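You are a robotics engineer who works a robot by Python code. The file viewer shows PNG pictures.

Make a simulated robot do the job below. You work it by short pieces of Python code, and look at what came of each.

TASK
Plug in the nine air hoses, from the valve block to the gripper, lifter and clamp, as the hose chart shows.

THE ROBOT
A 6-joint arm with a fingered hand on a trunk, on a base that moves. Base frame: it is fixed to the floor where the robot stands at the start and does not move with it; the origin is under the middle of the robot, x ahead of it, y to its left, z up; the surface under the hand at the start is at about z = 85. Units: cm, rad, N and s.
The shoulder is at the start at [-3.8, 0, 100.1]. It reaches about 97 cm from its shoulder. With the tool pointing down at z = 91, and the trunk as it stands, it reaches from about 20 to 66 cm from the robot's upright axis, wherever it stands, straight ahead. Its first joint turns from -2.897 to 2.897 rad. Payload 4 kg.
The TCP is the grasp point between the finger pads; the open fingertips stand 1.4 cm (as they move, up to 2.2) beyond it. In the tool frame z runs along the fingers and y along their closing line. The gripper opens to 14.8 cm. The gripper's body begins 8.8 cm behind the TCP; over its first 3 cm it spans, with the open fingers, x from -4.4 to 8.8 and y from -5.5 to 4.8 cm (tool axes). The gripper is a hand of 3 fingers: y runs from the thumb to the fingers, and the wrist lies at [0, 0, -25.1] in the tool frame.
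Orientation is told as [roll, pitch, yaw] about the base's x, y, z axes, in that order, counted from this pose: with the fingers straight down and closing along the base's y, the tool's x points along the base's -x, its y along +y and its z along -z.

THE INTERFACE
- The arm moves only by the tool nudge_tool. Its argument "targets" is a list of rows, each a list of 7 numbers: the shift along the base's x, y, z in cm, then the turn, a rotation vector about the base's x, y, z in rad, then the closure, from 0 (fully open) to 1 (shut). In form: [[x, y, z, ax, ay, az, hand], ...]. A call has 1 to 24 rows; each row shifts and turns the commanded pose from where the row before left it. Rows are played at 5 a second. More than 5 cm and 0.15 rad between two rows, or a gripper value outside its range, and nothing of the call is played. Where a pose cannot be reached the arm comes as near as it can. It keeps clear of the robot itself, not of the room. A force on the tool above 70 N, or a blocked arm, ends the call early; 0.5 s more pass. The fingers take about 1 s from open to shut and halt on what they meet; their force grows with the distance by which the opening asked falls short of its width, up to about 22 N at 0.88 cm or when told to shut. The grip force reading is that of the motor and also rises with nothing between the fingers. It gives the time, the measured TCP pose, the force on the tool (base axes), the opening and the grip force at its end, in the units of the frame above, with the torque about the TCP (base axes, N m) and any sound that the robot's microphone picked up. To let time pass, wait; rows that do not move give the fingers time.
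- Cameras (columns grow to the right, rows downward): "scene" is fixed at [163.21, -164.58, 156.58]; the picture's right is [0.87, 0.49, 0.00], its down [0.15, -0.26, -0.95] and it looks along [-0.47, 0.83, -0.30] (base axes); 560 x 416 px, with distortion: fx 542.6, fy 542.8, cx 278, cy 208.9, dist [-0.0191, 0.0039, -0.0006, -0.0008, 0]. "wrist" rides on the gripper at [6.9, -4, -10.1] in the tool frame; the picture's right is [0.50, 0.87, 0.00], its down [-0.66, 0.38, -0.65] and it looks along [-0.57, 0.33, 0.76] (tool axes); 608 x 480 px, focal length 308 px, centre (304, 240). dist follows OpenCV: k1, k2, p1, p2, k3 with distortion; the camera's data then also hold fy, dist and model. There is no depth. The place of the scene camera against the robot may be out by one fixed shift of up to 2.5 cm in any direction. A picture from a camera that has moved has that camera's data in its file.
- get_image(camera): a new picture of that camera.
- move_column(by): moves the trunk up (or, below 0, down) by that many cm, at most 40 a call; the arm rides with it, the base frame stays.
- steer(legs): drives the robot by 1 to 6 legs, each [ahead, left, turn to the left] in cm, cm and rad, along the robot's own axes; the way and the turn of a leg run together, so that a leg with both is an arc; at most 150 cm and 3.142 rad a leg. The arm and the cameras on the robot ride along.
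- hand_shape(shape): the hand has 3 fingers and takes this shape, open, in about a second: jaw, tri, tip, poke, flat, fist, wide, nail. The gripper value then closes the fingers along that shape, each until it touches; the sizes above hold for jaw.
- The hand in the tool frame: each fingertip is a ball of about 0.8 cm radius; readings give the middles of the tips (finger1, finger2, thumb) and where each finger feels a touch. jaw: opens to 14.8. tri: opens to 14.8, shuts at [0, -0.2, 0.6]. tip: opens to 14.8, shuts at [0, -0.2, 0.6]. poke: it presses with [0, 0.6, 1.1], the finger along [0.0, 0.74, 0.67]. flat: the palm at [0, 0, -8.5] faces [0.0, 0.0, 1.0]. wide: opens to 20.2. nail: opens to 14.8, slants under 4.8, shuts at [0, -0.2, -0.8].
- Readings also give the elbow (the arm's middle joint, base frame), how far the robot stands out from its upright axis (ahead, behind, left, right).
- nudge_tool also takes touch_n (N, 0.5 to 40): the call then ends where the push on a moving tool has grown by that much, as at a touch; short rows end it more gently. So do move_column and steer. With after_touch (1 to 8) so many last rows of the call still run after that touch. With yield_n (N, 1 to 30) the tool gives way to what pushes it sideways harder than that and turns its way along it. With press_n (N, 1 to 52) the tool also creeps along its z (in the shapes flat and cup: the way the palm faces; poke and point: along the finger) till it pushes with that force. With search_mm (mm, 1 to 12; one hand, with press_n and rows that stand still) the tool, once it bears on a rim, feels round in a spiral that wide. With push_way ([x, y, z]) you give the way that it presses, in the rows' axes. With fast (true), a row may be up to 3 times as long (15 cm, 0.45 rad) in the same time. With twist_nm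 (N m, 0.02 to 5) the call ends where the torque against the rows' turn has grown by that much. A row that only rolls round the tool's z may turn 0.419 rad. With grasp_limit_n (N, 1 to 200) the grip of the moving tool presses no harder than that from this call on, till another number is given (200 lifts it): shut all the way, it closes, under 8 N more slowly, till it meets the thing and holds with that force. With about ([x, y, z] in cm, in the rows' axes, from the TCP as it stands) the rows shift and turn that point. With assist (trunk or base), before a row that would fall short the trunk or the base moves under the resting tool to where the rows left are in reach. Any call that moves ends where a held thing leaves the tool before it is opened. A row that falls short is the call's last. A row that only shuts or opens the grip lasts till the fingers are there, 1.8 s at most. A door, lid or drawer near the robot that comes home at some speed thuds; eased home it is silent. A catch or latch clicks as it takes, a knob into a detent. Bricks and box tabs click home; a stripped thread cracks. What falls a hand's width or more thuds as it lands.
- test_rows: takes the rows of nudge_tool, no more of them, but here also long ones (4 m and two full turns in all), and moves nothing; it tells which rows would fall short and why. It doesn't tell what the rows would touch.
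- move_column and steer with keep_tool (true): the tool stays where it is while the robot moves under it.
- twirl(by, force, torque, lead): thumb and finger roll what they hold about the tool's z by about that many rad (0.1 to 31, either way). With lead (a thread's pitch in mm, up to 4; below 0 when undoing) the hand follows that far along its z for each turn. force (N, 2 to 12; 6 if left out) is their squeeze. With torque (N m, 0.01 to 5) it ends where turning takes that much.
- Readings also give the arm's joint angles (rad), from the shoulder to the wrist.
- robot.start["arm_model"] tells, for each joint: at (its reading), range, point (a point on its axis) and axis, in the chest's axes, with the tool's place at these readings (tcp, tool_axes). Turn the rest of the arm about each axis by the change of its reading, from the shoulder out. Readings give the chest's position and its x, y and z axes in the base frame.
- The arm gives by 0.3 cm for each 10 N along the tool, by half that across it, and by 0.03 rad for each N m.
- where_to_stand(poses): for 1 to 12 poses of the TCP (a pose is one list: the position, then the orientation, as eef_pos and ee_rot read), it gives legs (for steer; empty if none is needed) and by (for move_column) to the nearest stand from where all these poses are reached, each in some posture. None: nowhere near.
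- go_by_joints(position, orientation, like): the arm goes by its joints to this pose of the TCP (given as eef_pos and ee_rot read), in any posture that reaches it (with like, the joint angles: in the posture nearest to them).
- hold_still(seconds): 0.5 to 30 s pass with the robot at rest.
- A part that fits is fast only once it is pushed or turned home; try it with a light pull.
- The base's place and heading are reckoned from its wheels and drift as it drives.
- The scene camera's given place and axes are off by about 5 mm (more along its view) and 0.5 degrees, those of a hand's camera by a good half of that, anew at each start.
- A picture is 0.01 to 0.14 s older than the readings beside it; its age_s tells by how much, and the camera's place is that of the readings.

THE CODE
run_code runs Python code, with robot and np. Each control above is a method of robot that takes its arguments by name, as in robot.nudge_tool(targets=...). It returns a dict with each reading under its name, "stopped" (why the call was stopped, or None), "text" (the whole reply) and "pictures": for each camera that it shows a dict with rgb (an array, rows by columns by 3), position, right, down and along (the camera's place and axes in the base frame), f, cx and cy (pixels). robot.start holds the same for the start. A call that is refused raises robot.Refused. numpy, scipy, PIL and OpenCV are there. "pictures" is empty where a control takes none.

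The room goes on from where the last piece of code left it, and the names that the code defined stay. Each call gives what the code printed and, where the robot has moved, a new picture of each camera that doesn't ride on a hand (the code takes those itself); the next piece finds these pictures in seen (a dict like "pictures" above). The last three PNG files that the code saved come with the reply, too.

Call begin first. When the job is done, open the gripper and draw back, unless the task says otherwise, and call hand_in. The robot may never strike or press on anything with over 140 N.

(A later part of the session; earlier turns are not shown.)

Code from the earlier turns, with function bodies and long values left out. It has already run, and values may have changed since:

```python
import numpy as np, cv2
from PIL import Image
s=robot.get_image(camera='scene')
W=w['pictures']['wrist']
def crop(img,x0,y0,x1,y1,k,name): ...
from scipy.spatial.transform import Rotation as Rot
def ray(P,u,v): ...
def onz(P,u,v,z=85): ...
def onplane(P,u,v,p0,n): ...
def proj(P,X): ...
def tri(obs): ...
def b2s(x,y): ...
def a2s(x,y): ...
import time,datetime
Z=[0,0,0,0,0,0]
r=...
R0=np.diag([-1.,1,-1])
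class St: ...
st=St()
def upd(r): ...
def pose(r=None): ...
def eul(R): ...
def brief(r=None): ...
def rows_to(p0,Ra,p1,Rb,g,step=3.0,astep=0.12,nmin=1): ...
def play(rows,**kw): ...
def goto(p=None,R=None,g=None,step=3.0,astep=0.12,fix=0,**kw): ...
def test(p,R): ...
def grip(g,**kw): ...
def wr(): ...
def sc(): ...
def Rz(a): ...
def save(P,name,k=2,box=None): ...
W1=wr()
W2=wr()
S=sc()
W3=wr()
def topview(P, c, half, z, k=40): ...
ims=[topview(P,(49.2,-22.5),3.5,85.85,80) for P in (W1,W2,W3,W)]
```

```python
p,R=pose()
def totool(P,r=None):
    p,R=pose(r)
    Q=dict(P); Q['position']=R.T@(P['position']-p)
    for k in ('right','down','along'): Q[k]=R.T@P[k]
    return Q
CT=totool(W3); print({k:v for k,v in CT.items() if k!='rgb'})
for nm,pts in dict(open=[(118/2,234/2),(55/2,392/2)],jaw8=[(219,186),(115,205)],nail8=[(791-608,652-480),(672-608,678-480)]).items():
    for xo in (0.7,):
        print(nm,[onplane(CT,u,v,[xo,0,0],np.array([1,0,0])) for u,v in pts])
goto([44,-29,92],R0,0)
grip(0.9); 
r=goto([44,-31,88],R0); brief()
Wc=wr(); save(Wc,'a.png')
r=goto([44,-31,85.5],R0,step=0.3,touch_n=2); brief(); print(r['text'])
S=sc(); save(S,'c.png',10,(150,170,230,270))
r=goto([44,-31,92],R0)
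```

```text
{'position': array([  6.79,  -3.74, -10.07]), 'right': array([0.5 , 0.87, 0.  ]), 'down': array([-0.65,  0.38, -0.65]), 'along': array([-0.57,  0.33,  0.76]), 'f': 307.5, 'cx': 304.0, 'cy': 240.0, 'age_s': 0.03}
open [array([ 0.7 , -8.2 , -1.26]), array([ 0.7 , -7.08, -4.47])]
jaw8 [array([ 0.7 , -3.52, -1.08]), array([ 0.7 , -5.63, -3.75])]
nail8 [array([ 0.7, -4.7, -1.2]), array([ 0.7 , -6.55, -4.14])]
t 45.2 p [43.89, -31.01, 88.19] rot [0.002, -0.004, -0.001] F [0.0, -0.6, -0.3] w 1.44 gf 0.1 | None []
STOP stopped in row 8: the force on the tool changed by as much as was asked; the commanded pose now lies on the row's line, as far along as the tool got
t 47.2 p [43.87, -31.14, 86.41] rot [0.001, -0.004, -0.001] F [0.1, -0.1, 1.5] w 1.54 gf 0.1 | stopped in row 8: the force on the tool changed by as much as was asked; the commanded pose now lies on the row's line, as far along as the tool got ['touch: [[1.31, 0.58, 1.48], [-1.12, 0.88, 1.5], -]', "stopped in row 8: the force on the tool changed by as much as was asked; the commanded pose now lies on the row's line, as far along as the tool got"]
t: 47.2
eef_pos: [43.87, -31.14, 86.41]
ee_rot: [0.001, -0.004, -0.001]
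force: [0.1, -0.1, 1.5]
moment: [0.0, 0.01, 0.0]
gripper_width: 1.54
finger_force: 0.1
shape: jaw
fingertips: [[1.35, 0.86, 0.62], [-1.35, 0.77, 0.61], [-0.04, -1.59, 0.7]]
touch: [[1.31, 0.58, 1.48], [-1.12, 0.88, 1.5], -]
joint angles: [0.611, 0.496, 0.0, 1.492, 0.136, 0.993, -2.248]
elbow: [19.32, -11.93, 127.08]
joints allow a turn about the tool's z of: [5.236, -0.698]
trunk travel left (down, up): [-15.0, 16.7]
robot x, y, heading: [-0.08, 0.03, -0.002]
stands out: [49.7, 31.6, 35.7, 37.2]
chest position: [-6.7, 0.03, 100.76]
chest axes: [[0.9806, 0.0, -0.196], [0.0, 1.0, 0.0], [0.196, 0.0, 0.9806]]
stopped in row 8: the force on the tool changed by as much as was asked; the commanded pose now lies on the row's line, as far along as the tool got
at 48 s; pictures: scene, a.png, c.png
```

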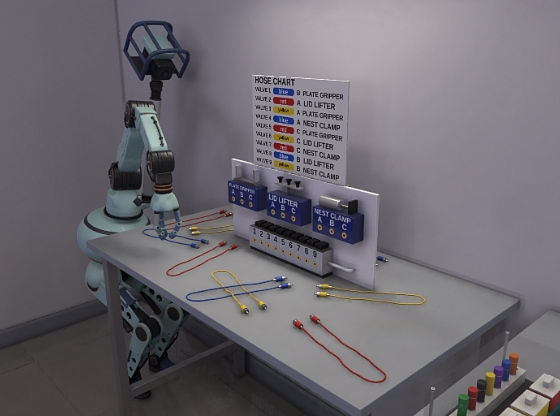

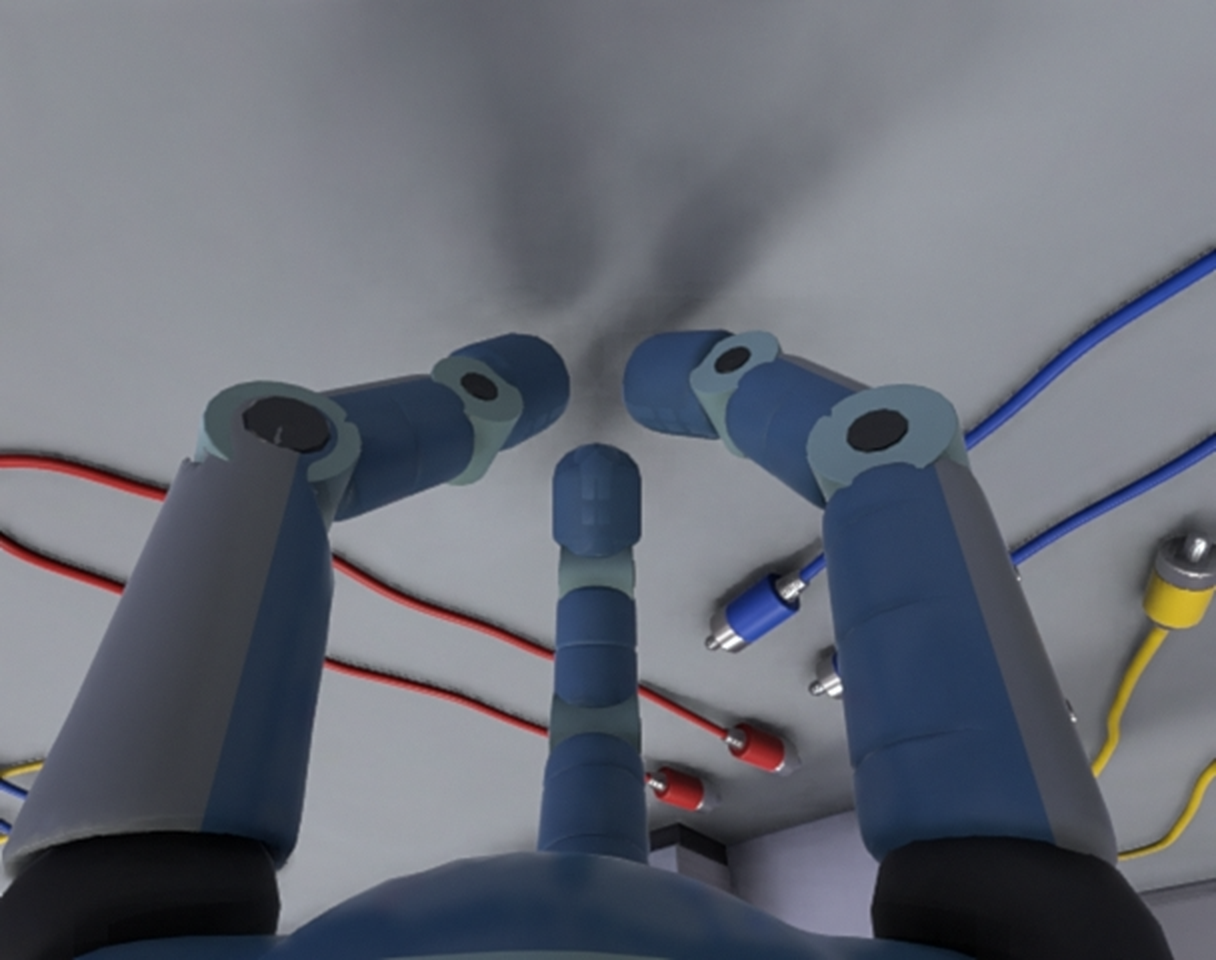

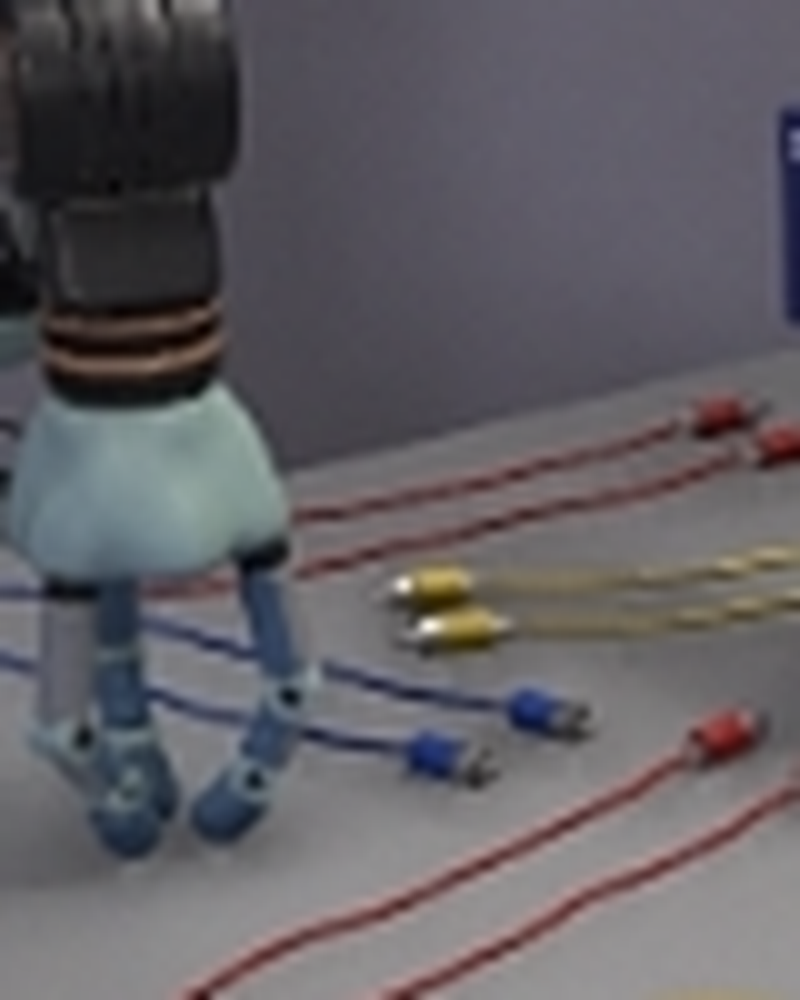

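```python
np.set_printoptions(precision=3,suppress=True,linewidth=170)
for d in ([0,0,1],[0,0,1],[1,0,0],[1,0,0],[0,1,0],[0,1,0],[0,0,0],[0,0,0],[-2,-2,-2]):
    r=upd(robot.nudge_tool(targets=[d+[0,0,0,st.g]]))
    P=wr(); Q=totool(P)
    print(d,r['eef_pos'],r['ee_rot'],P['position'],P['along'],Q['position'],r['joint angles'])
print(r['pictures'].keys())
```

```text
[0, 0, 1] [44.03, -30.88, 93.07] [-0.007, 0.003, 0.0] [ 37.37 -34.84 103.25] [ 0.564  0.323 -0.76 ] [  6.691  -4.031 -10.132] [0.614, 0.424, 0.0, 1.412, 0.117, 1.147, -2.225]
[0, 0, 1] [44.09, -30.92, 94.02] [-0.005, 0.003, 0.0] [ 37.26 -34.75 104.15] [ 0.563  0.325 -0.76 ] [  6.86  -3.88 -10.09] [0.62, 0.419, 0.0, 1.395, 0.117, 1.169, -2.227]
[1, 0, 0] [45.16, -30.87, 94.0] [-0.007, 0.004, 0.0] [ 38.23 -34.97 104.09] [ 0.563  0.325 -0.76 ] [  6.97   -4.17  -10.033] [0.607, 0.443, 0.0, 1.351, 0.113, 1.189, -2.213]
[1, 0, 0] [46.15, -30.94, 94.07] [-0.005, 0.004, 0.0] [ 39.44 -34.81 104.15] [ 0.562  0.325 -0.761] [  6.75   -3.92  -10.034] [0.597, 0.464, 0.0, 1.312, 0.112, 1.206, -2.199]
[0, 1, 0] [46.14, -30.01, 94.05] [-0.007, 0.003, 0.0] [ 39.25 -33.78 104.11] [ 0.563  0.323 -0.761] [  6.92   -3.84  -10.013] [0.583, 0.449, 0.0, 1.337, 0.11, 1.194, -2.185]
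[0, 1, 0] [46.0, -29.05, 94.2] [-0.007, 0.003, 0.0] [ 39.36 -33.01 104.28] [ 0.563  0.322 -0.761] [  6.67   -4.03  -10.032] [0.569, 0.431, 0.0, 1.36, 0.106, 1.185, -2.171]
[0, 0, 0] [46.14, -28.91, 94.06] [-0.007, 0.003, 0.0] [ 39.32 -32.96 104.27] [ 0.562  0.323 -0.761] [  6.851  -4.121 -10.161] [0.567, 0.429, 0.0, 1.363, 0.108, 1.185, -2.171]
[0, 0, 0] [46.15, -28.92, 94.06] [-0.007, 0.003, 0.0] [ 39.33 -32.96 104.26] [ 0.562  0.323 -0.761] [  6.851  -4.111 -10.151] [0.567, 0.429, 0.0, 1.363, 0.108, 1.185, -2.171]
[-2, -2, -2] [44.19, -30.96, 92.18] [-0.005, 0.003, 0.002] [ 37.45 -34.87 102.26] [ 0.563  0.325 -0.76 ] [  6.778  -3.947 -10.04 ] [0.614, 0.438, 0.0, 1.419, 0.12, 1.126, -2.229]
dict_keys([])
at 53 s; pictures: scene
```

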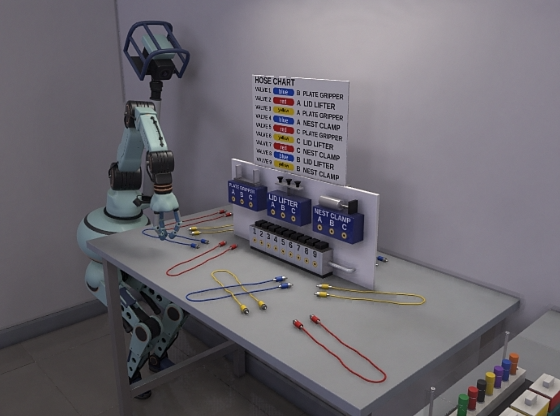

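```python
AM=robot.start['arm_model']
JI=[0,1,3,4,5,6]
Q0=np.array(AM['at'])[JI]; JR=np.array(AM['range'])[JI]; JP=np.array(AM['point'])[JI]; JA=np.array(AM['axis'])[JI]; JA/=np.linalg.norm(JA,axis=1)[:,None]
TC0=np.array(AM['tcp']); TA0=np.array(AM['tool_axes']).T
def chest(r=None):
    r=r or st.r
    return np.array(r['chest position']), np.array(r['chest axes']).T
def qnow(r=None): return np.array((r or st.r)['joint angles'])[JI]
def rodr(a,t):
    K=np.array([[0,-a[2],a[1]],[a[2],0,-a[0]],[-a[1],a[0],0]]); return np.eye(3)+np.sin(t)*K+(1-np.cos(t))*K@K
def fk(q,ch=None,full=False):
    cp,cR=ch or chest()
    R=cR.copy(); t=cp.copy(); pts=[];axs=[]
    for i in range(6):
        pts.append(R@JP[i]+t); axs.append(R@JA[i])
        Ri=rodr(JA[i],q[i]-Q0[i]); t=t+R@(JP[i]-Ri@JP[i]); R=R@Ri
    p=R@TC0+t; Rt=R@TA0
    return (p,Rt,np.array(pts),np.array(axs)) if full else (p,Rt)
def ik(p,R,q,ch=None,it=60):
    q=np.array(q,float)
    for k in range(it):
        pp,RR,pts,axs=fk(q,ch,True)
        e=np.r_[p-pp,20*Rot.from_matrix(R@RR.T).as_rotvec()]
        if np.linalg.norm(e)<0.01: break
        J=np.vstack([np.cross(axs,pp-pts).T,20*axs.T])
        dq=J.T@np.linalg.solve(J@J.T+0.05*np.eye(6),e)
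        q=q+dq*min(1,0.4/np.abs(dq).max())
    return q,np.linalg.norm(e)
def allik(p,R,ch=None):
    out=[]
    cp,cR=ch or chest(); w=cR.T@(p-25.1*R[:,2]-cp); j1=-np.arctan2(w[1],w[0]-3)
    for j4 in (-2.5,-1.3,0,1.3,2.5):
      for j5 in (-1,1):
        q,e=ik(p,R,[j1,0.4,1.5,j4,j5,0],ch)
        q=(q+np.pi)%(2*np.pi)-np.pi
        if e<0.05 and np.all(q>JR[:,0]) and np.all(q<JR[:,1]) and not any(np.abs(q-o).max()<0.05 for o in out): out.append(q)
    return out
def simpath(wps,q=None,ch=None):
    q=qnow() if q is None else q
    p0,Ra=fk(q,ch); mx=0; mm=9; me=0; m5=9
    for p1,Rb in wps:
        dp=np.array(p1)-p0; dr=Rot.from_matrix(Rb@Ra.T).as_rotvec()
        n=max(1,int(np.ceil(max(np.linalg.norm(dp)/1.5,np.linalg.norm(dr)/0.06))))
        for i in range(1,n+1):
            q2,e=ik(p0+dp*i/n,Rot.from_rotvec(dr*i/n).as_matrix()@Ra,q,ch)
            mx=max(mx,np.abs(q2-q).max()); me=max(me,e); q=q2
            mm=min(mm,(q-JR[:,0]).min(),(JR[:,1]-q).min()); m5=min(m5,abs(q[4]))
        p0,Ra=np.array(p1,float),Rb
    return dict(q=q,maxstep=round(mx,2),margin=round(mm,2),err=round(me,2),min5=round(m5,2))
print(fk(qnow())[0],pose()[0],eul(fk(qnow())[1]))
def Rgrasp(yaw,th,top='f1',pitch=0,roll=0):
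    # plug axis heading yaw; th = tilt of the tool from straight down
    a=np.array([1.,0,0]); n=np.array([0,0,1.])
    z=a*np.sin(th)-n*np.cos(th); e=a*np.cos(th)+n*np.sin(th); l=np.cross(z,e)
    ph={'f1':np.radians(30),'th':np.radians(-90),'f2':np.radians(150)}[top]
    x=e*np.cos(ph)-l*np.sin(ph); y=np.cross(z,x)
    return Rz(yaw)@rodr(np.array([0,1.,0]),-pitch)@rodr(a,roll)@np.c_[x,y,z]
Rg=Rgrasp(np.radians(-5.5),np.radians(55))
print(Rg, Rg@[7.1,4.1,0]/8.2)
for q in allik(np.array([48,-22.4,86.8]),Rg): print(q)
print(simpath([([44,-31,95],Rz(-1.3)@R0),([44,-25,95],Rgrasp(-.1,0)),([48,-22.4,95],Rg),([48,-22.4,86.8],Rg)]))
```

```text
[ 44.221 -30.912  92.197] [ 44.19 -30.96  92.18] [-0.004  0.003  0.002]
[[ 0.542  0.202  0.815]
 [ 0.45  -0.89  -0.079]
 [ 0.709  0.41  -0.574]] [ 0.571 -0.055  0.819]
[ 0.591  0.314  2.269 -0.76  -0.698  1.478]
[ 0.591  0.315  2.269  2.382  0.698 -1.664]
{'q': array([ 0.591,  0.315,  2.268,  2.382,  0.699, -1.664]), 'maxstep': np.float64(0.23), 'margin': np.float64(0.3), 'err': np.float64(0.0), 'min5': np.float64(0.42)}
at 53 s; pictures: none, as the robot has not moved
```

```python
ET=np.array([np.cos(np.radians(30)),0.5,0])
def meas():
    # fused pose: reading + joints
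    p,R=pose(); p2,R2=fk(qnow())
    return (p+p2)/2,R
def grasp_tcp(pinch,R,r=1.73,et=None):
    et=ET if et is None else et
    return np.array(pinch)-R@(-et*r/2+np.array([0,0,0.6]))
yaw=np.radians(-5.5); a=np.array([np.cos(yaw),np.sin(yaw),0])
tip=np.array([51.40,-22.73,85.7]); pinch=tip-a*(0.9+2.1); pinch[2]=85.85
Rg=Rgrasp(yaw,np.radians(55)); pg=grasp_tcp(pinch,Rg)
grip(0.78)
goto([44,-31,95],Rz(-1.3)@R0); goto([44,-25,95],Rgrasp(-.1,0)); goto(pg+[0,0,8],Rg); brief(); print(qnow())
Wa=wr()
goto(pg+[0,0,2.5],Rg,fix=1); brief(); print(st.r['fingertips'])
Wb=wr()
def mark(P,pts,k=2,box=None,name=None,col=(0,255,0)):
    box=box or (0,0,P['rgb'].shape[1],P['rgb'].shape[0]); x0,y0,x1,y1=box
    im=np.array(Image.fromarray(P['rgb'][y0:y1,x0:x1]).resize((int((x1-x0)*k),int((y1-y0)*k)),Image.LANCZOS))
    if len(pts):
      for u,v in proj(P,pts):
        if abs(u)<5000 and abs(v)<5000: cv2.drawMarker(im,(int(round((u-x0+.5)*k-.5)),int(round((v-y0+.5)*k-.5))),col,cv2.MARKER_CROSS,9,1)
    if name: Image.fromarray(im).save(name)
    return im
mark(Wb,[tip,tip-a*.9,tip-a*3.65,tip-a*4.45],name='a.png')
S=sc(); save(S,'c.png',8,(120,170,240,270))
```

```text
t 61.4 p [48.38, -22.4, 94.95] rot [0.617, 0.788, -2.442] F [-0.1, -0.5, 0.0] w 3.23 gf 0.0 | None []
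[ 0.613  0.124  2.218  2.079  0.56  -1.321]
t 62.6 p [48.47, -22.36, 89.32] rot [0.615, 0.786, -2.453] F [-0.3, -0.5, -0.4] w 3.23 gf 0.1 | None []
[[2.07, 1.18, 0.6], [-2.09, 1.16, 0.59], [-0.08, -2.4, 0.65]]
at 63 s; pictures: scene, a.png, c.png
```

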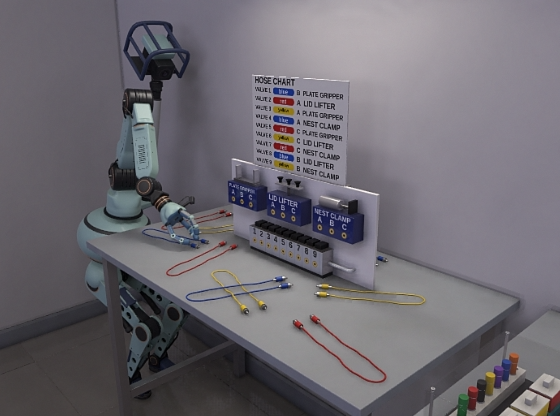

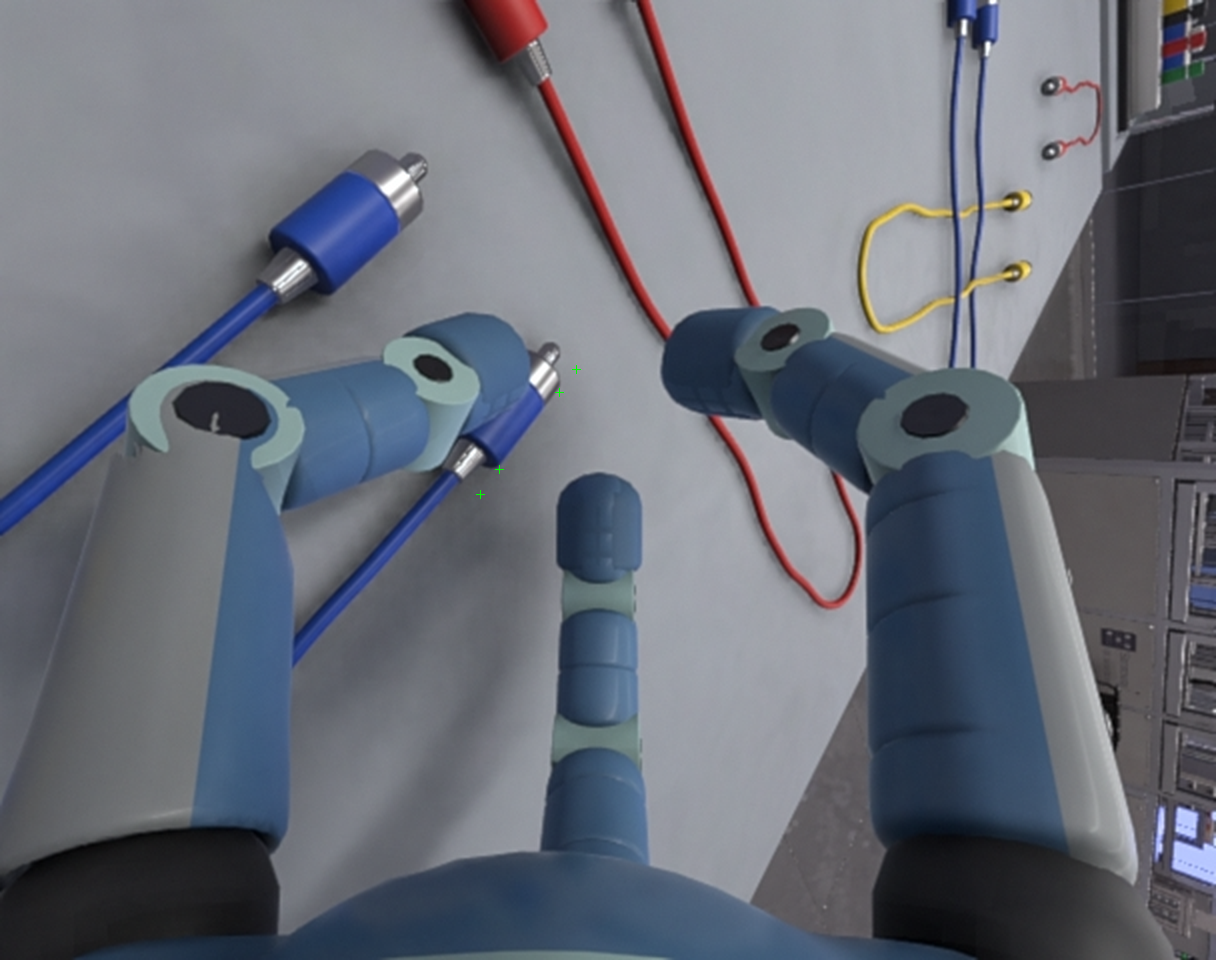

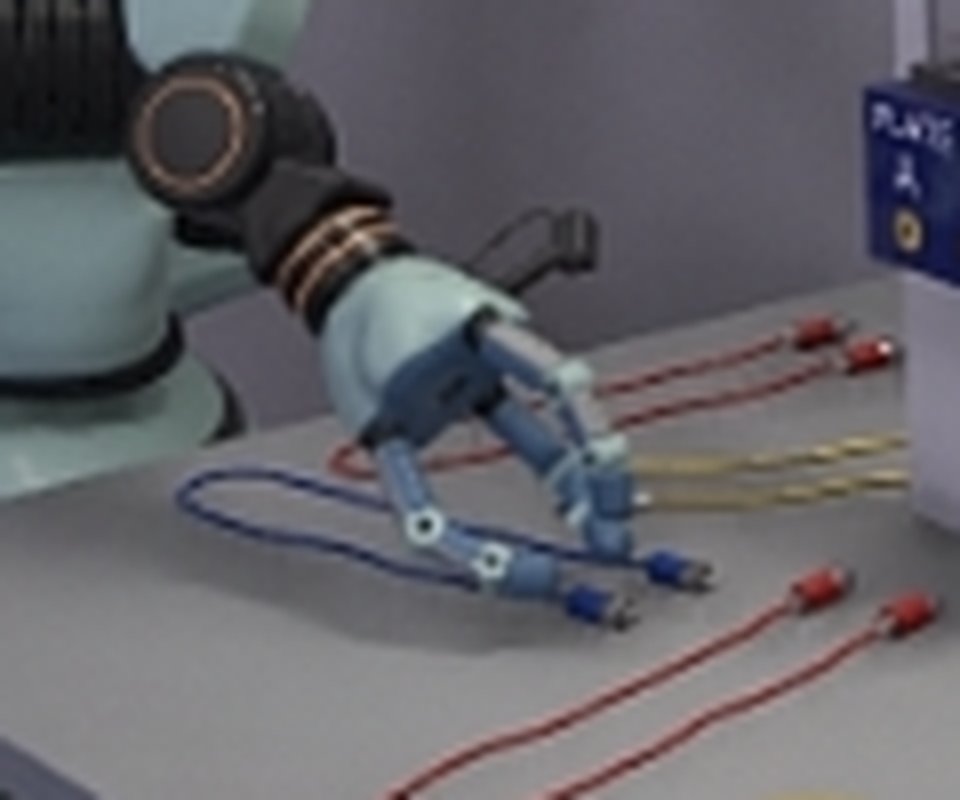

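```python
from scipy.optimize import least_squares
def snap():
    P=wr(); P=dict(P); p,R=pose(); p2,R2=fk(qnow())
    P['p']=p;P['R']=R;P['pfk']=p2;P['Rfk']=R2;P['tips']=np.array(st.r['fingertips']);P['raw']={k:P[k].copy() for k in('position','right','down','along')}
    return P
def colmap(rgb,col):
    f=rgb.astype(np.float32)+4; r,g,b=f[...,0],f[...,1],f[...,2]
    if col=='b': s=(b-g)/b; lo,hi=0.33,0.47
    elif col=='r': s=(r-np.maximum(g,b))/r; lo,hi=0.22,0.52
    else: s=(np.minimum(r,g)-b)/np.maximum(r,g); lo,hi=0.15,0.5
    return np.clip((s-lo)/(hi-lo),0,1)
goto(pg+[0,0,7],Rg)
grip(0)
CAL=[]
c0=np.array([50,-19,85.7])
cams=[]
def look(target,R,dist,off=(0,0)):
    # tool pose such that the camera sees target at dist along a ray near the picture's upper middle
    d=np.array(CT['along'])+off[0]*np.array(CT['right'])+off[1]*np.array(CT['down']); d/=np.linalg.norm(d)
    return np.array(target)-R@(np.array([6.9,-4,-10.1])+d*dist)
wps=[]
for yaw_,th_,dist in [(-.1,.8,22),(-.1,.4,19),(.5,.5,20),(-.7,.5,20),(-.1,0,19),(.6,0,21),(1.3,0,19),(2.0,0,21),(2.6,0,19)]:
    R=Rgrasp(yaw_,th_); p=look(c0,R,dist,(0,-.15)); wps.append((p,R)); 
    sp=simpath(wps); low=min((p+R@t)[2] for t in np.array([[7.1,4.1,.6],[-7.1,4.1,.6],[0,-8.2,.6]]))
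    print(p,low,sp)
```

```text
[ 45.59  -15.274  92.988] 89.62875707170498 {'q': array([ 0.438,  0.011,  2.323,  2.054,  0.334, -1.205]), 'maxstep': np.float64(0.04), 'margin': np.float64(0.24), 'err': np.float64(0.0), 'min5': np.float64(0.33)}
[ 48.895 -17.001  91.619] 89.46938330483498 {'q': array([0.388, 0.178, 1.901, 0.364, 0.518, 0.496]), 'maxstep': np.float64(0.35), 'margin': np.float64(0.24), 'err': np.float64(0.01), 'min5': np.float64(0.26)}
[ 47.075 -17.929  92.329] 89.83716373612477 {'q': array([ 0.573,  0.219,  1.873,  0.804,  0.788, -0.56 ]), 'maxstep': np.float64(0.35), 'margin': np.float64(0.24), 'err': np.float64(0.01), 'min5': np.float64(0.26)}
[ 49.938 -15.886  92.329] 89.83716373612477 {'q': array([ 0.197,  0.16 ,  1.927, -0.462,  0.462,  1.936]), 'maxstep': np.float64(0.35), 'margin': np.float64(0.24), 'err': np.float64(0.01), 'min5': np.float64(0.26)}
[ 51.291 -17.241  91.657] 91.05716797454389 {'q': array([0.328, 0.435, 1.399, 0.07 , 1.121, 0.795]), 'maxstep': np.float64(0.35), 'margin': np.float64(0.24), 'err': np.float64(0.01), 'min5': np.float64(0.26)}
[ 49.773 -15.757  93.347] 92.7473961823906 {'q': array([0.312, 0.368, 1.462, 0.067, 1.124, 0.112]), 'maxstep': np.float64(0.35), 'margin': np.float64(0.24), 'err': np.float64(0.01), 'min5': np.float64(0.26)}
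[ 48.486 -17.429  91.657] 91.05716797454389 {'q': array([ 0.349,  0.368,  1.518,  0.076,  1.071, -0.632]), 'maxstep': np.float64(0.35), 'margin': np.float64(0.24), 'err': np.float64(0.01), 'min5': np.float64(0.26)}
[ 46.766 -18.672  93.347] 92.7473961823906 {'q': array([ 0.386,  0.322,  1.547,  0.083,  1.091, -1.371]), 'maxstep': np.float64(0.35), 'margin': np.float64(0.24), 'err': np.float64(0.01), 'min5': np.float64(0.26)}
[ 48.081 -20.039  91.657] 91.05716797454389 {'q': array([ 0.399,  0.384,  1.496,  0.086,  1.081, -1.986]), 'maxstep': np.float64(0.35), 'margin': np.float64(0.24), 'err': np.float64(0.01), 'min5': np.float64(0.26)}
at 65 s; pictures: scene
```

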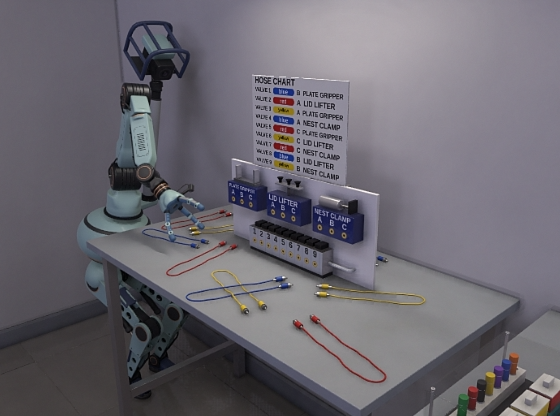

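```python
S0=s['pictures']['scene']
ang=np.radians(-17.35)
class Fr: pass
F=Fr(); F.R=Rz(ang); F.t=np.zeros(3)
def T2B(x): return np.array(x,float)@F.R.T+F.t
def B2T(x): return (np.array(x,float)-F.t)@F.R
def onv(P,u,v,vv): return B2T(onplane(P,u,v,T2B([0,vv,0]),F.R[:,1]))
def onu(P,u,v,uu): return B2T(onplane(P,u,v,T2B([uu,0,0]),F.R[:,0]))
for n,p in dict(pl=(462,192),pr=(882,360),vl=(512,235),vr=(730,322),vrb=(755,315),c1=(20,216),c2=(845,715),c3=(1320,385)).items(): print(n,B2T(onz(S0,*b2s(*p))))
vp=11.7
for n,p in dict(ptl=(62,495),ptr=(790,672),ctl=(163,75),ctr=(648,105),clampRB=(717,900),clampRT=(718,772),lifRB=(455,815),grRB=(235,742)).items(): print(n,onv(S0,*a2s(*p),vp))
uu=onv(S0,*a2s(717,900),vp)[0]; print('clamp front',onu(S0,*a2s(668,918),uu),onu(S0,*a2s(668,790),uu))
uu=onv(S0,*a2s(455,815),vp)[0]; print('lif front',onu(S0,*a2s(402,830),uu))
for vv in (5.8,):
  for n,p in dict(gA=(67,693),gB=(110,707),gC=(153,722),lA=(265,760),lB=(315,776),lC=(366,793),cA=(498,837),cB=(558,857),cC=(621,877),v1=(173,900),v9=(475,1019),gTL=(40,603),gBL=(43,712),vTL=(147,828),vTR=(512,965)).items(): print(n,onv(S0,*a2s(*p),vv))
```

```text
pl [51.504 11.714 85.   ]
pr [117.517  12.035  85.   ]
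vl [67.058  6.848 85.   ]
vr [101.189   7.65   85.   ]
vrb [101.807  10.859  85.   ]
c1 [ 21.343 -33.106  85.   ]
c2 [149.064 -33.196  85.   ]
c3 [149.767  38.335  85.   ]
ptl [ 51.707  11.7   114.163]
ptr [117.161  11.7   114.526]
ctl [ 63.71   11.7   144.522]
ctr [105.332  11.7   144.894]
clampRB [112.879  11.7    99.682]
clampRT [112.479  11.7   107.507]
lifRB [91.597 11.7   99.594]
grRB [70.435 11.7   99.624]
clamp front [112.879   7.192  99.747] [112.879   6.669 107.657]
lif front [91.597  6.862 99.736]
gA [ 59.209   5.8   101.944]
gB [ 64.002   5.8   101.966]
gC [ 68.63    5.8   101.915]
lA [ 79.977   5.8   101.863]
lB [ 84.738   5.8   101.907]
lC [ 89.414   5.8   101.905]
cA [100.75    5.8   101.898]
cB [105.567   5.8   101.896]
cC [110.415   5.8   101.953]
v1 [70.473  5.8   89.411]
v9 [99.202  5.8   89.527]
gTL [ 56.387   5.8   107.987]
gBL [56.367  5.8   99.906]
vTL [67.794  5.8   94.015]
vTR [102.157   5.8    94.016]
at 65 s; pictures: none, as the robot has not moved
```

```python
BOX={'panel':([51.3,11.6,85],[117.8,13.4,114.7]),'chart':([63.2,11.4,114],[105.8,13.6,145.5]),
 'grip':([55.7,6.2,99.5],[70.8,12,107.9]),'lift':([76.8,6.2,99.5],[91.9,12,107.9]),'clamp':([97.7,6.2,99.5],[113,12,107.9]),
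 'gtop':([57,7,107],[69,12,114]),'ltop':([78.5,7,107],[90,12,113.5]),'ctop':([99,7,107],[112,12,112]),
 'valve':([66.9,6.2,85],[102,12,94]),'sol':([68,7,94],[101,12,96]),'pipe':([101,7.5,87],[112,12,91]),
 'table':([21,-33.4,80],[150,38.5,85]),'wall':([-100,39.5,0],[300,60,250])}
BL=np.array([b[0] for b in BOX.values()],float); BH=np.array([b[1] for b in BOX.values()],float); BN=list(BOX)
FD=np.array([[np.cos(np.radians(x)),np.sin(np.radians(x)),0] for x in (30,150,-90)])
def handsph(g):
    r=0.8+7.4*(1-g); rj=np.interp(r,[0.8,2.25,8.2],[2.2,3.5,8.2]); rk=np.interp(r,[0.8,2.25,8.2],[4.7,5.6,7.1]); zk=np.interp(r,[2.25,8.2],[-3.75,-4.4])
    o=[];n=[]
    for i,d in enumerate(FD):
        for rr,z,ra,nm in [(r,.6,.8,'tip'),(rj,-1.1,.85,'j'),((rj+rk)/2,(zk-1.1)/2,.8,'mid'),(rk,zk,1.0,'kn'),((rk+3.8)/2,-6.5,.9,'prox'),(3.6,-9.8,1.5,'base')]:
            o.append(np.r_[d*rr+[0,0,z],ra]); n.append(nm+str(i))
    o+=[[0,0,-11.8,4.2],[0,0,-16,3.5],[0,0,-20,4],[0,0,-25.1,5.5],[7.5,-4.3,-10.8,2.0]]; n+=['palm','fl','fl2','wrist','cam']
    return np.array(o),n
def clear(p,R,g,pts=None,skip=()):
    H,n=handsph(g); C=p+H[:,:3]@R.T; rad=H[:,3]
    if pts is not None:
        ex=[pts[2]+(pts[4]-pts[2])*t for t in (0,.25,.5,.75)]+[pts[1]+(pts[2]-pts[1])*t for t in (.4,.7)]
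        C=np.vstack([C,ex]); rad=np.r_[rad,[7,6.5,6,5.5,7,7]]; n=n+['arm']*6
    C=B2T(C)
    D=np.linalg.norm(np.maximum(0,np.maximum(BL[None]-C[:,None],C[:,None]-BH[None])),axis=2)-rad[:,None]
    for k in skip: D[:,BN.index(k)]=99
    i,j=np.unravel_index(D.argmin(),D.shape)
    return round(float(D[i,j]),2),n[i],BN[j]
def simpath(wps,q=None,ch=None,g=None,skip=()):
    q=qnow() if q is None else q; g=st.g if g is None else g
    p0,Ra=fk(q,ch); mx=0; mm=9; me=0; m5=9; cl=(99,)
    for p1,Rb in wps:
        dp=np.array(p1)-p0; dr=Rot.from_matrix(Rb@Ra.T).as_rotvec()
        n=max(1,int(np.ceil(max(np.linalg.norm(dp)/1.5,np.linalg.norm(dr)/0.06))))
        for i in range(1,n+1):
            p=p0+dp*i/n; R=Rot.from_rotvec(dr*i/n).as_matrix()@Ra
            q2,e=ik(p,R,q,ch)
            mx=max(mx,np.abs(q2-q).max()); me=max(me,e); q=q2
            mm=min(mm,(q-JR[:,0]).min(),(JR[:,1]-q).min()); m5=min(m5,abs(q[4]))
            cl=min(cl,clear(p,R,g,fk(q,ch,True)[2],skip))
        p0,Ra=np.array(p1,float),Rb
    return dict(q=q.round(2),maxstep=round(float(mx),2),margin=round(float(mm),2),err=round(float(me),2),min5=round(float(m5),2),cl=cl)
c0=np.array([47,-21,85.7]); wps=[]
for yaw_,th_,dist in [(-.1,.75,22),(-.1,.4,19),(.5,.5,20),(-.7,.4,20),(-.1,0,18),(.6,0,21),(1.3,0,19),(2.0,0,21),(2.6,0,18)]:
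    R=Rgrasp(yaw_,th_); p=look(c0,R,dist,(0,-.1))+[-1.5,-2,0]; wps.append((p,R)); 
    print(p,simpath(wps))
```

```text
[ 42.271 -18.608  93.083] {'q': array([ 0.57, -0.01,  2.33,  1.73,  0.4 , -0.97]), 'maxstep': 0.11, 'margin': 0.23, 'err': 0.0, 'min5': 0.4, 'cl': (4.05, 'tip2', 'table')}
[ 45.02  -20.386  91.292] {'q': array([0.5 , 0.14, 1.98, 0.5 , 0.52, 0.28]), 'maxstep': 0.25, 'margin': 0.23, 'err': 0.01, 'min5': 0.36, 'cl': (3.34, 'tip1', 'table')}
[ 42.78  -21.009  92.046] {'q': array([ 0.69,  0.19,  1.94,  0.84,  0.83, -0.7 ]), 'maxstep': 0.25, 'margin': 0.23, 'err': 0.01, 'min5': 0.36, 'cl': (3.34, 'tip1', 'table')}
[ 46.86  -20.156  92.157] {'q': array([ 0.34,  0.16,  1.91, -0.16,  0.52,  1.55]), 'maxstep': 0.25, 'margin': 0.23, 'err': 0.01, 'min5': 0.36, 'cl': (3.03, 'cam', 'grip')}
[ 46.908 -21.076  90.32 ] {'q': array([0.42, 0.38, 1.54, 0.09, 1.04, 0.68]), 'maxstep': 0.25, 'margin': 0.23, 'err': 0.01, 'min5': 0.36, 'cl': (2.54, 'cam', 'grip')}
[ 45.207 -18.9    92.774] {'q': array([0.4 , 0.29, 1.61, 0.09, 1.05, 0.01]), 'maxstep': 0.25, 'margin': 0.23, 'err': 0.01, 'min5': 0.36, 'cl': (2.54, 'cam', 'grip')}
[ 43.441 -20.875  91.138] {'q': array([ 0.45,  0.3 ,  1.67,  0.1 ,  1.  , -0.75]), 'maxstep': 0.25, 'margin': 0.23, 'err': 0.01, 'min5': 0.36, 'cl': (2.54, 'cam', 'grip')}
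[ 41.41  -22.592  92.774] {'q': array([ 0.51,  0.25,  1.69,  0.11,  1.03, -1.51]), 'maxstep': 0.25, 'margin': 0.23, 'err': 0.01, 'min5': 0.36, 'cl': (2.54, 'cam', 'grip')}
[ 43.405 -24.137  90.32 ] {'q': array([ 0.51,  0.34,  1.62,  0.11,  1.01, -2.11]), 'maxstep': 0.25, 'margin': 0.23, 'err': 0.01, 'min5': 0.36, 'cl': (2.54, 'cam', 'grip')}
at 65 s; pictures: none, as the robot has not moved
```

```python
CAL=[]
for p,R in wps:
    r=goto(p,R,step=2,astep=0.1)
    if r['stopped']: brief(); break
    upd(robot.nudge_tool(targets=[Z+[st.g]]))
    CAL.append(snap())
    P=CAL[-1]; print(P['p']-p,P['pfk']-p,Rot.from_matrix(P['R']@R.T).as_rotvec(),P['R'].T@(P['position']-P['p']))
def grid(ims,nc,name,k=1):
    ims=list(ims)
    while len(ims)%nc: ims.append(np.zeros_like(ims[0]))
    im=np.vstack([np.hstack(ims[i:i+nc]) for i in range(0,len(ims),nc)])
    if k!=1: im=cv2.resize(im,None,fx=k,fy=k,interpolation=cv2.INTER_AREA)
    Image.fromarray(im).save(name)
grid([P['rgb'] for P in CAL],3,'a.png',0.75)
grid([(np.dstack([colmap(P['rgb'],c) for c in 'ryb'])*255).astype(np.uint8) for P in CAL],3,'b.png',0.75)
```

```text
[0.249 0.088 0.017] [ 0.175 -0.025  0.189] [-0.    -0.009  0.001] [  6.811  -3.86  -10.107]
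[-0.13  -0.034  0.088] [-0.162 -0.044  0.15 ] [-0.003  0.002  0.002] [  6.802  -3.931 -10.022]
[ 0.02  -0.021 -0.156] [0.002 0.002 0.094] [-0.001 -0.001 -0.003] [  6.953  -3.829 -10.221]
[-0.17   0.066 -0.007] [-0.109  0.034  0.23 ] [-0.002 -0.002 -0.   ] [  7.011  -3.971 -10.218]
[0.052 0.006 0.05 ] [0.108 0.116 0.214] [0.002 0.003 0.001] [  6.908  -4.043 -10.122]
[-0.017 -0.03   0.136] [0.119 0.024 0.279] [-0.003 -0.003  0.001] [  6.79   -3.889 -10.072]
[ 0.069 -0.015  0.122] [0.087 0.089 0.115] [-0.003  0.001 -0.002] [ 6.833 -4.001 -9.993]
[-0.01  -0.038 -0.264] [ 0.051  0.002 -0.132] [ 0.003  0.004 -0.003] [  6.82   -3.823 -10.066]
[-0.065 -0.003  0.11 ] [ 0.094 -0.007  0.251] [0.003 0.004 0.008] [  6.78   -4.007 -10.085]
at 84 s; pictures: scene, a.png, b.png
```

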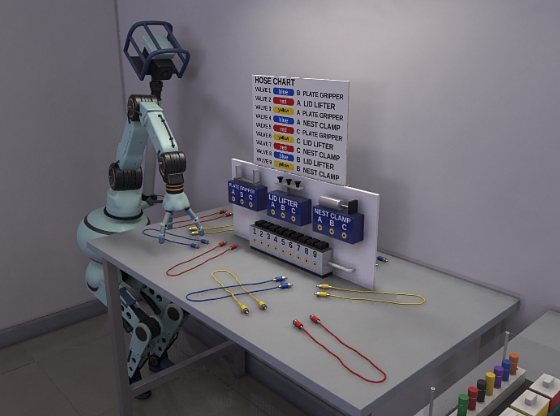

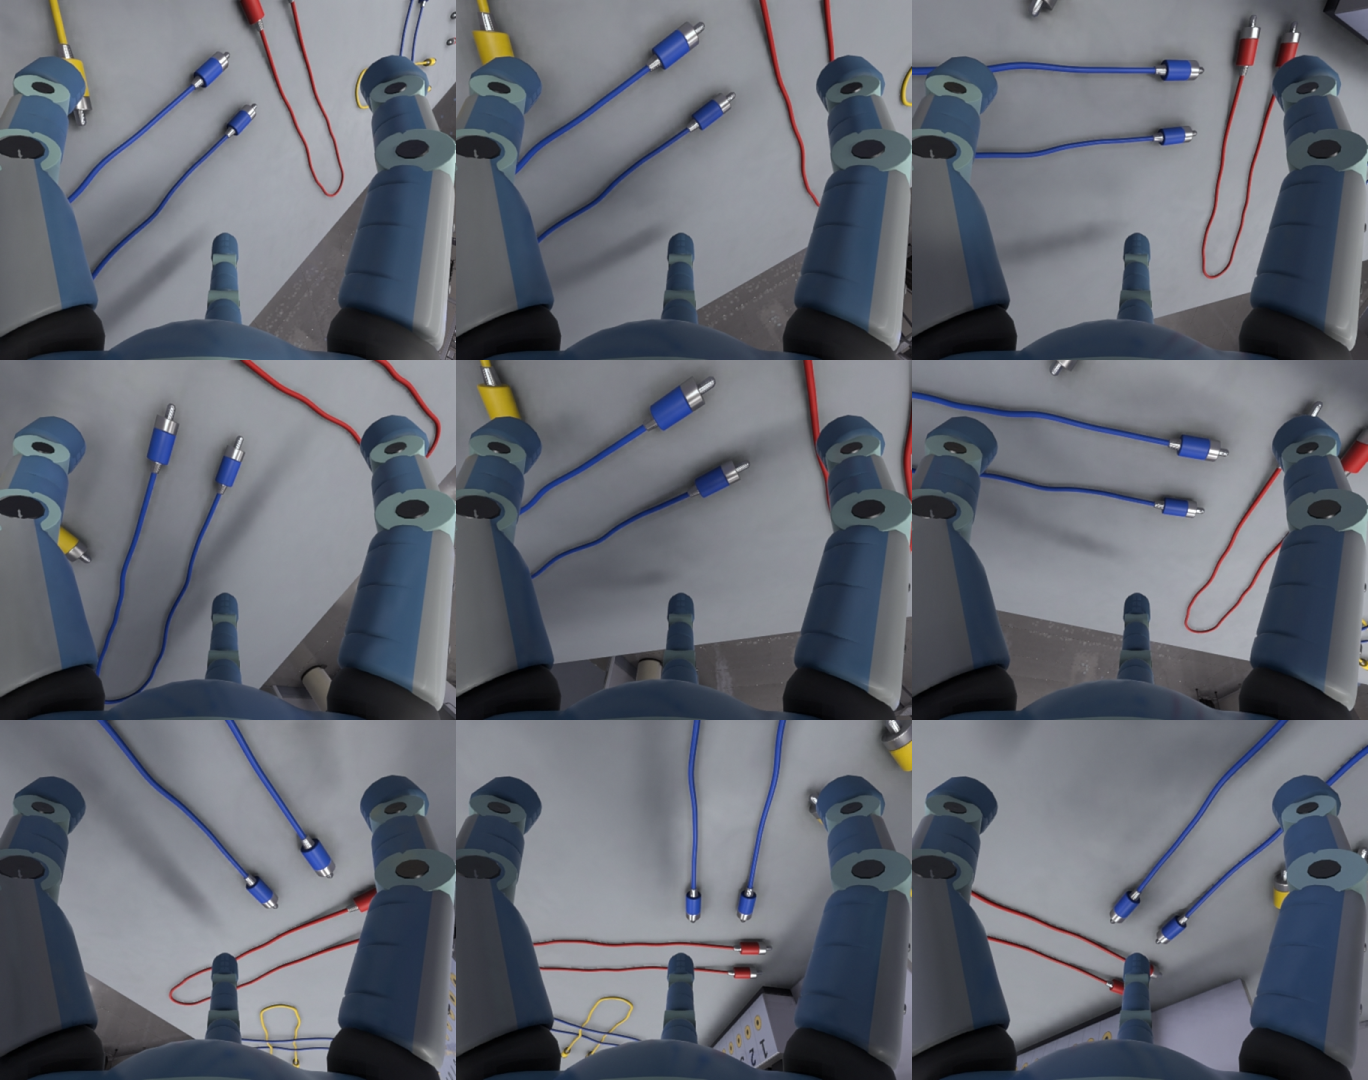

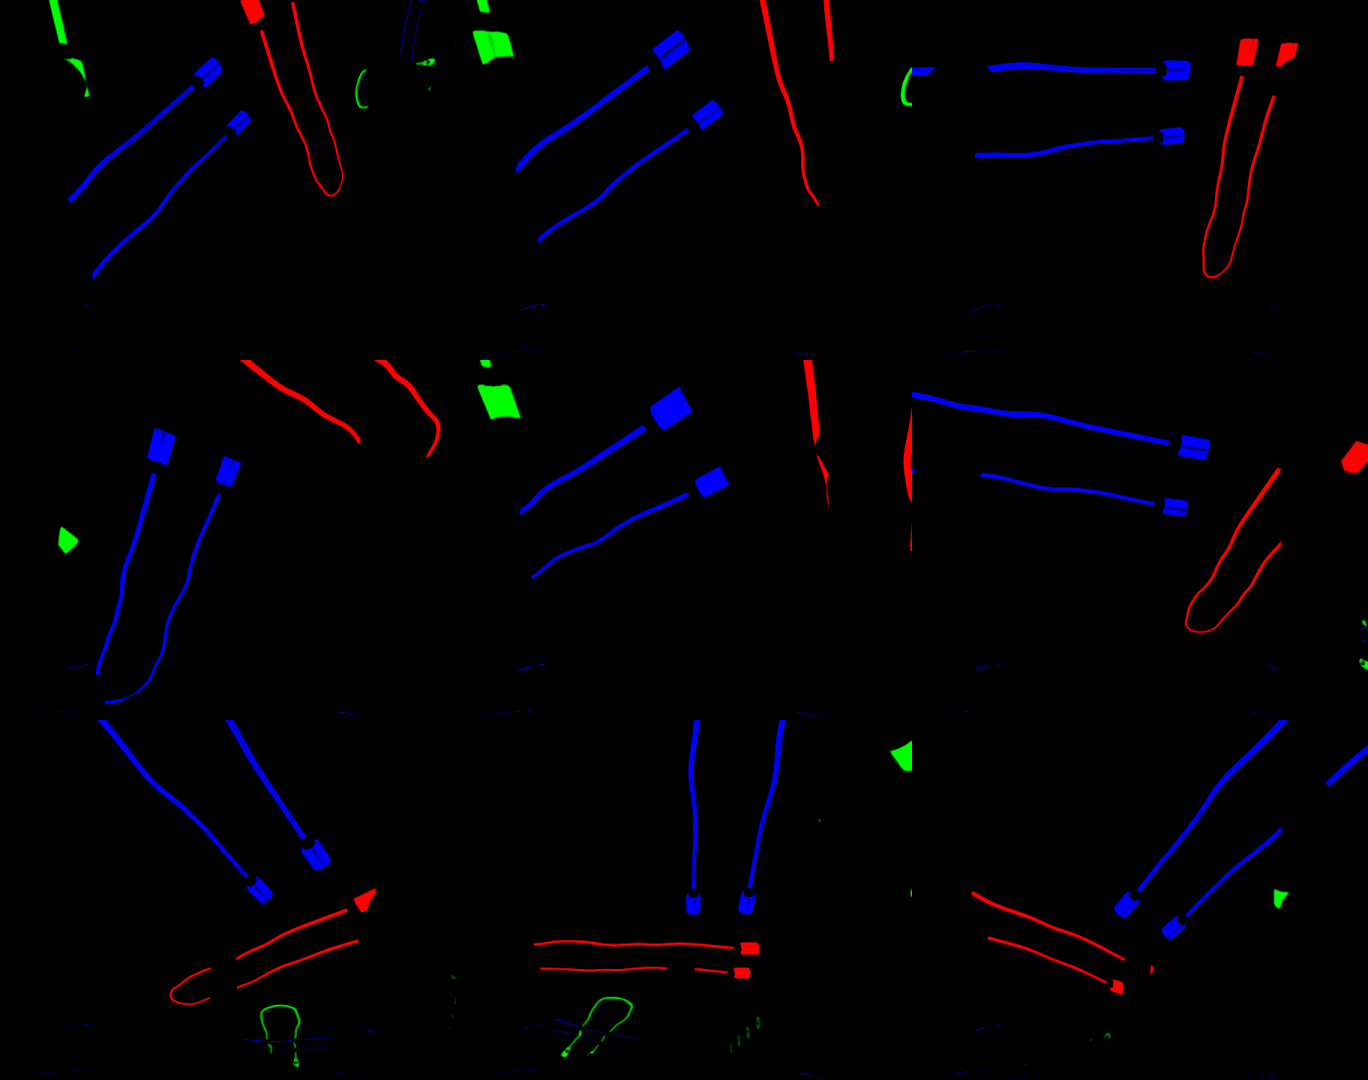

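```python
PD=dict(r=0.7,s0=-2.75,s1=-0.75,fer=-3.55,rf=0.33)
TH=np.linspace(0,2*np.pi,32,endpoint=False)
def circ(c,a,r):
    b=np.cross(a,[0.1,0.2,0.97]); b/=np.linalg.norm(b); d=np.cross(a,b)
    return c+r*(np.outer(np.cos(TH),b)+np.outer(np.sin(TH),d))
def parts(f,a,hose=1.0):
    # f: centre of the collar's face, a: axis
    L=[(PD['fer']-hose,PD['fer'],.2,.2,1),(PD['fer'],PD['s0'],PD['rf']-.03,PD['rf']+.03,2),(PD['s0'],PD['s1'],PD['r'],PD['r'],1),(PD['s1'],0,PD['r'],PD['r'],2),(0,.72,.25,.25,3),(.72,.9,.25,.1,3)]
    return [(np.vstack([circ(f+a*s0,a,r0),circ(f+a*s1,a,r1)]),(s0+s1)/2,l,s0,s1) for s0,s1,r0,r1,l in L]
def render(P,f,a,box,k=4,hose=1.0):
    x0,y0,x1,y1=box; im=np.zeros(((y1-y0)*k,(x1-x0)*k),np.uint8)
    sc_=np.dot(P['position']-f,a)
    for pts,sm,l,s0,s1 in sorted(parts(f,a,hose),key=lambda t:-max(t[3]-sc_,sc_-t[4])):
        uv=(proj(P,pts)-[x0,y0]+.5)*k-.5
        h=cv2.convexHull(np.round(uv*16).astype(np.int32))
        cv2.fillConvexPoly(im,h,255 if l==1 else 0,cv2.LINE_8,4)
    return cv2.resize(im.astype(np.float32)/255,(x1-x0,y1-y0),interpolation=cv2.INTER_AREA)
def avec(yaw,pit=0): return np.array([np.cos(yaw)*np.cos(pit),np.sin(yaw)*np.cos(pit),np.sin(pit)])
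def roi(P,f,a,m=8):
    uv=proj(P,np.vstack([p[0] for p in parts(f,a)])); H,Wd=P['rgb'].shape[:2]
    x0,y0=np.floor(uv.min(0)-m).astype(int); x1,y1=np.ceil(uv.max(0)+m).astype(int)
    return (max(0,x0),max(0,y0),min(Wd,x1),min(H,y1))
def lsq(fun,x0,steps,it=12):
    x=np.array(x0,float); steps=np.array(steps,float); r=fun(x); lam=1e-3
    for i in range(it):
        J=np.array([(fun(x+np.eye(len(x))[j]*steps[j])-fun(x-np.eye(len(x))[j]*steps[j]))/2 for j in range(len(x))]).T
        A=J.T@J; ok=False
        for t in range(6):
            d=-np.linalg.solve(A+lam*np.diag(np.diag(A))+1e-9*np.eye(len(x)),J.T@r); r2=fun(x+d*steps)
            if r2@r2<r@r: x=x+d*steps; r=r2; lam/=3; ok=True; break
            lam*=6
        if not ok or np.abs(d).max()<0.05: break
    return x,r
def fitplug(P,col,mk,x0,steps,sig=(4,1.5,0.8),wfun=None,prior=None,hose=0.8):
    cm=colmap(P['rgb'],col); x=np.array(x0,float)
    for sg in sig:
        f,a=mk(x); box=roi(P,f,a,int(4+2.5*sg)); X0,Y0,X1,Y1=box
        ob=cm[Y0:Y1,X0:X1].copy(); w=np.ones_like(ob)
        # ignore what lies behind the hose stub
        yy,xx=np.mgrid[Y0:Y1,X0:X1]; e0,e1=proj(P,[f+a*(PD['fer']-hose+.15),f+a*(PD['fer']-hose-1)]); d=(e1-e0)/np.linalg.norm(e1-e0)
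        w[(xx-e0[0])*d[0]+(yy-e0[1])*d[1]>0]=0
        if wfun is not None: w*=wfun[Y0:Y1,X0:X1]
        def fun(x):
            f,a=mk(x); rr=cv2.GaussianBlur((render(P,f,a,box,hose=hose)-ob)*w,(0,0),sg).ravel()
            return rr if prior is None else np.r_[rr,prior(x)]
        x,rr=lsq(fun,x,np.array(steps)*max(1,sg/2))
    return x,float(rr@rr/max(1,(ob*w).sum()))
def outline(P,f,a,k=4,m=14,box=None):
    box=box or roi(P,f,a,m); im=mark(P,[],k,box)
    for pts,sm,l,s0,s1 in parts(f,a):
        uv=(proj(P,pts)-box[:2]+.5)*k-.5
        cv2.polylines(im,[cv2.convexHull(np.round(uv).astype(np.int32))],True,(0,255,0),1)
    return im
def fit_to(im,w,h):
    k=min(w/im.shape[1],h/im.shape[0]); im=cv2.resize(im,None,fx=k,fy=k,interpolation=cv2.INTER_AREA); o=np.zeros((h,w,3),np.uint8); o[:min(h,im.shape[0]),:min(w,im.shape[1])]=im[:h,:w]; return o
mkT=lambda x:(np.array([x[0],x[1],85.7])+avec(x[2])*1.75,avec(x[2]))
init={'b1a':[48.8,-22.5,-.09],'b1b':[49.2,-17.3,-.1]}
OBS=[];ims=[]
t0=time.time()
for i,P in enumerate(CAL):
    for n,x0 in init.items():
        x,e=fitplug(P,'b',mkT,x0,[.03,.03,.02],sig=(8,4,1.5,.8))
        OBS.append((i,n,proj(P,[x[0],x[1],85.7])[0],e)); print(i,n,x,round(e,3))
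        ims.append(fit_to(outline(P,*mkT(x)),230,230))
print(time.time()-t0)
grid(ims,6,'a.png')
```

```text
0 b1a [ 48.914 -21.724  -0.109] 0.076
0 b1b [ 49.391 -16.534  -0.098] 0.053
1 b1a [ 48.818 -21.673  -0.099] 0.035
1 b1b [ 49.268 -16.501  -0.087] 0.059
2 b1a [ 48.729 -21.828  -0.1  ] 0.057
2 b1b [ 49.188 -16.616  -0.083] 0.043
3 b1a [ 49.1   -21.771  -0.1  ] 0.014
3 b1b [ 49.556 -16.558  -0.091] 0.009
4 b1a [ 48.796 -21.685  -0.099] 0.009
4 b1b [ 49.25  -16.482  -0.087] 0.006
5 b1a [ 48.481 -22.018  -0.1  ] 0.058
5 b1b [ 48.944 -16.805  -0.094] 0.04
6 b1a [ 48.35  -22.162  -0.1  ] 0.053
6 b1b [ 48.809 -16.953  -0.086] 0.043
7 b1a [ 48.553 -22.303  -0.082] 0.053
7 b1b [ 49.01  -17.111  -0.073] 0.044
8 b1a [ 48.661 -22.571  -0.079] 0.037
8 b1b [ 49.114 -17.352  -0.06 ] 0.06
3.6278960704803467
at 84 s; pictures: a.png
```

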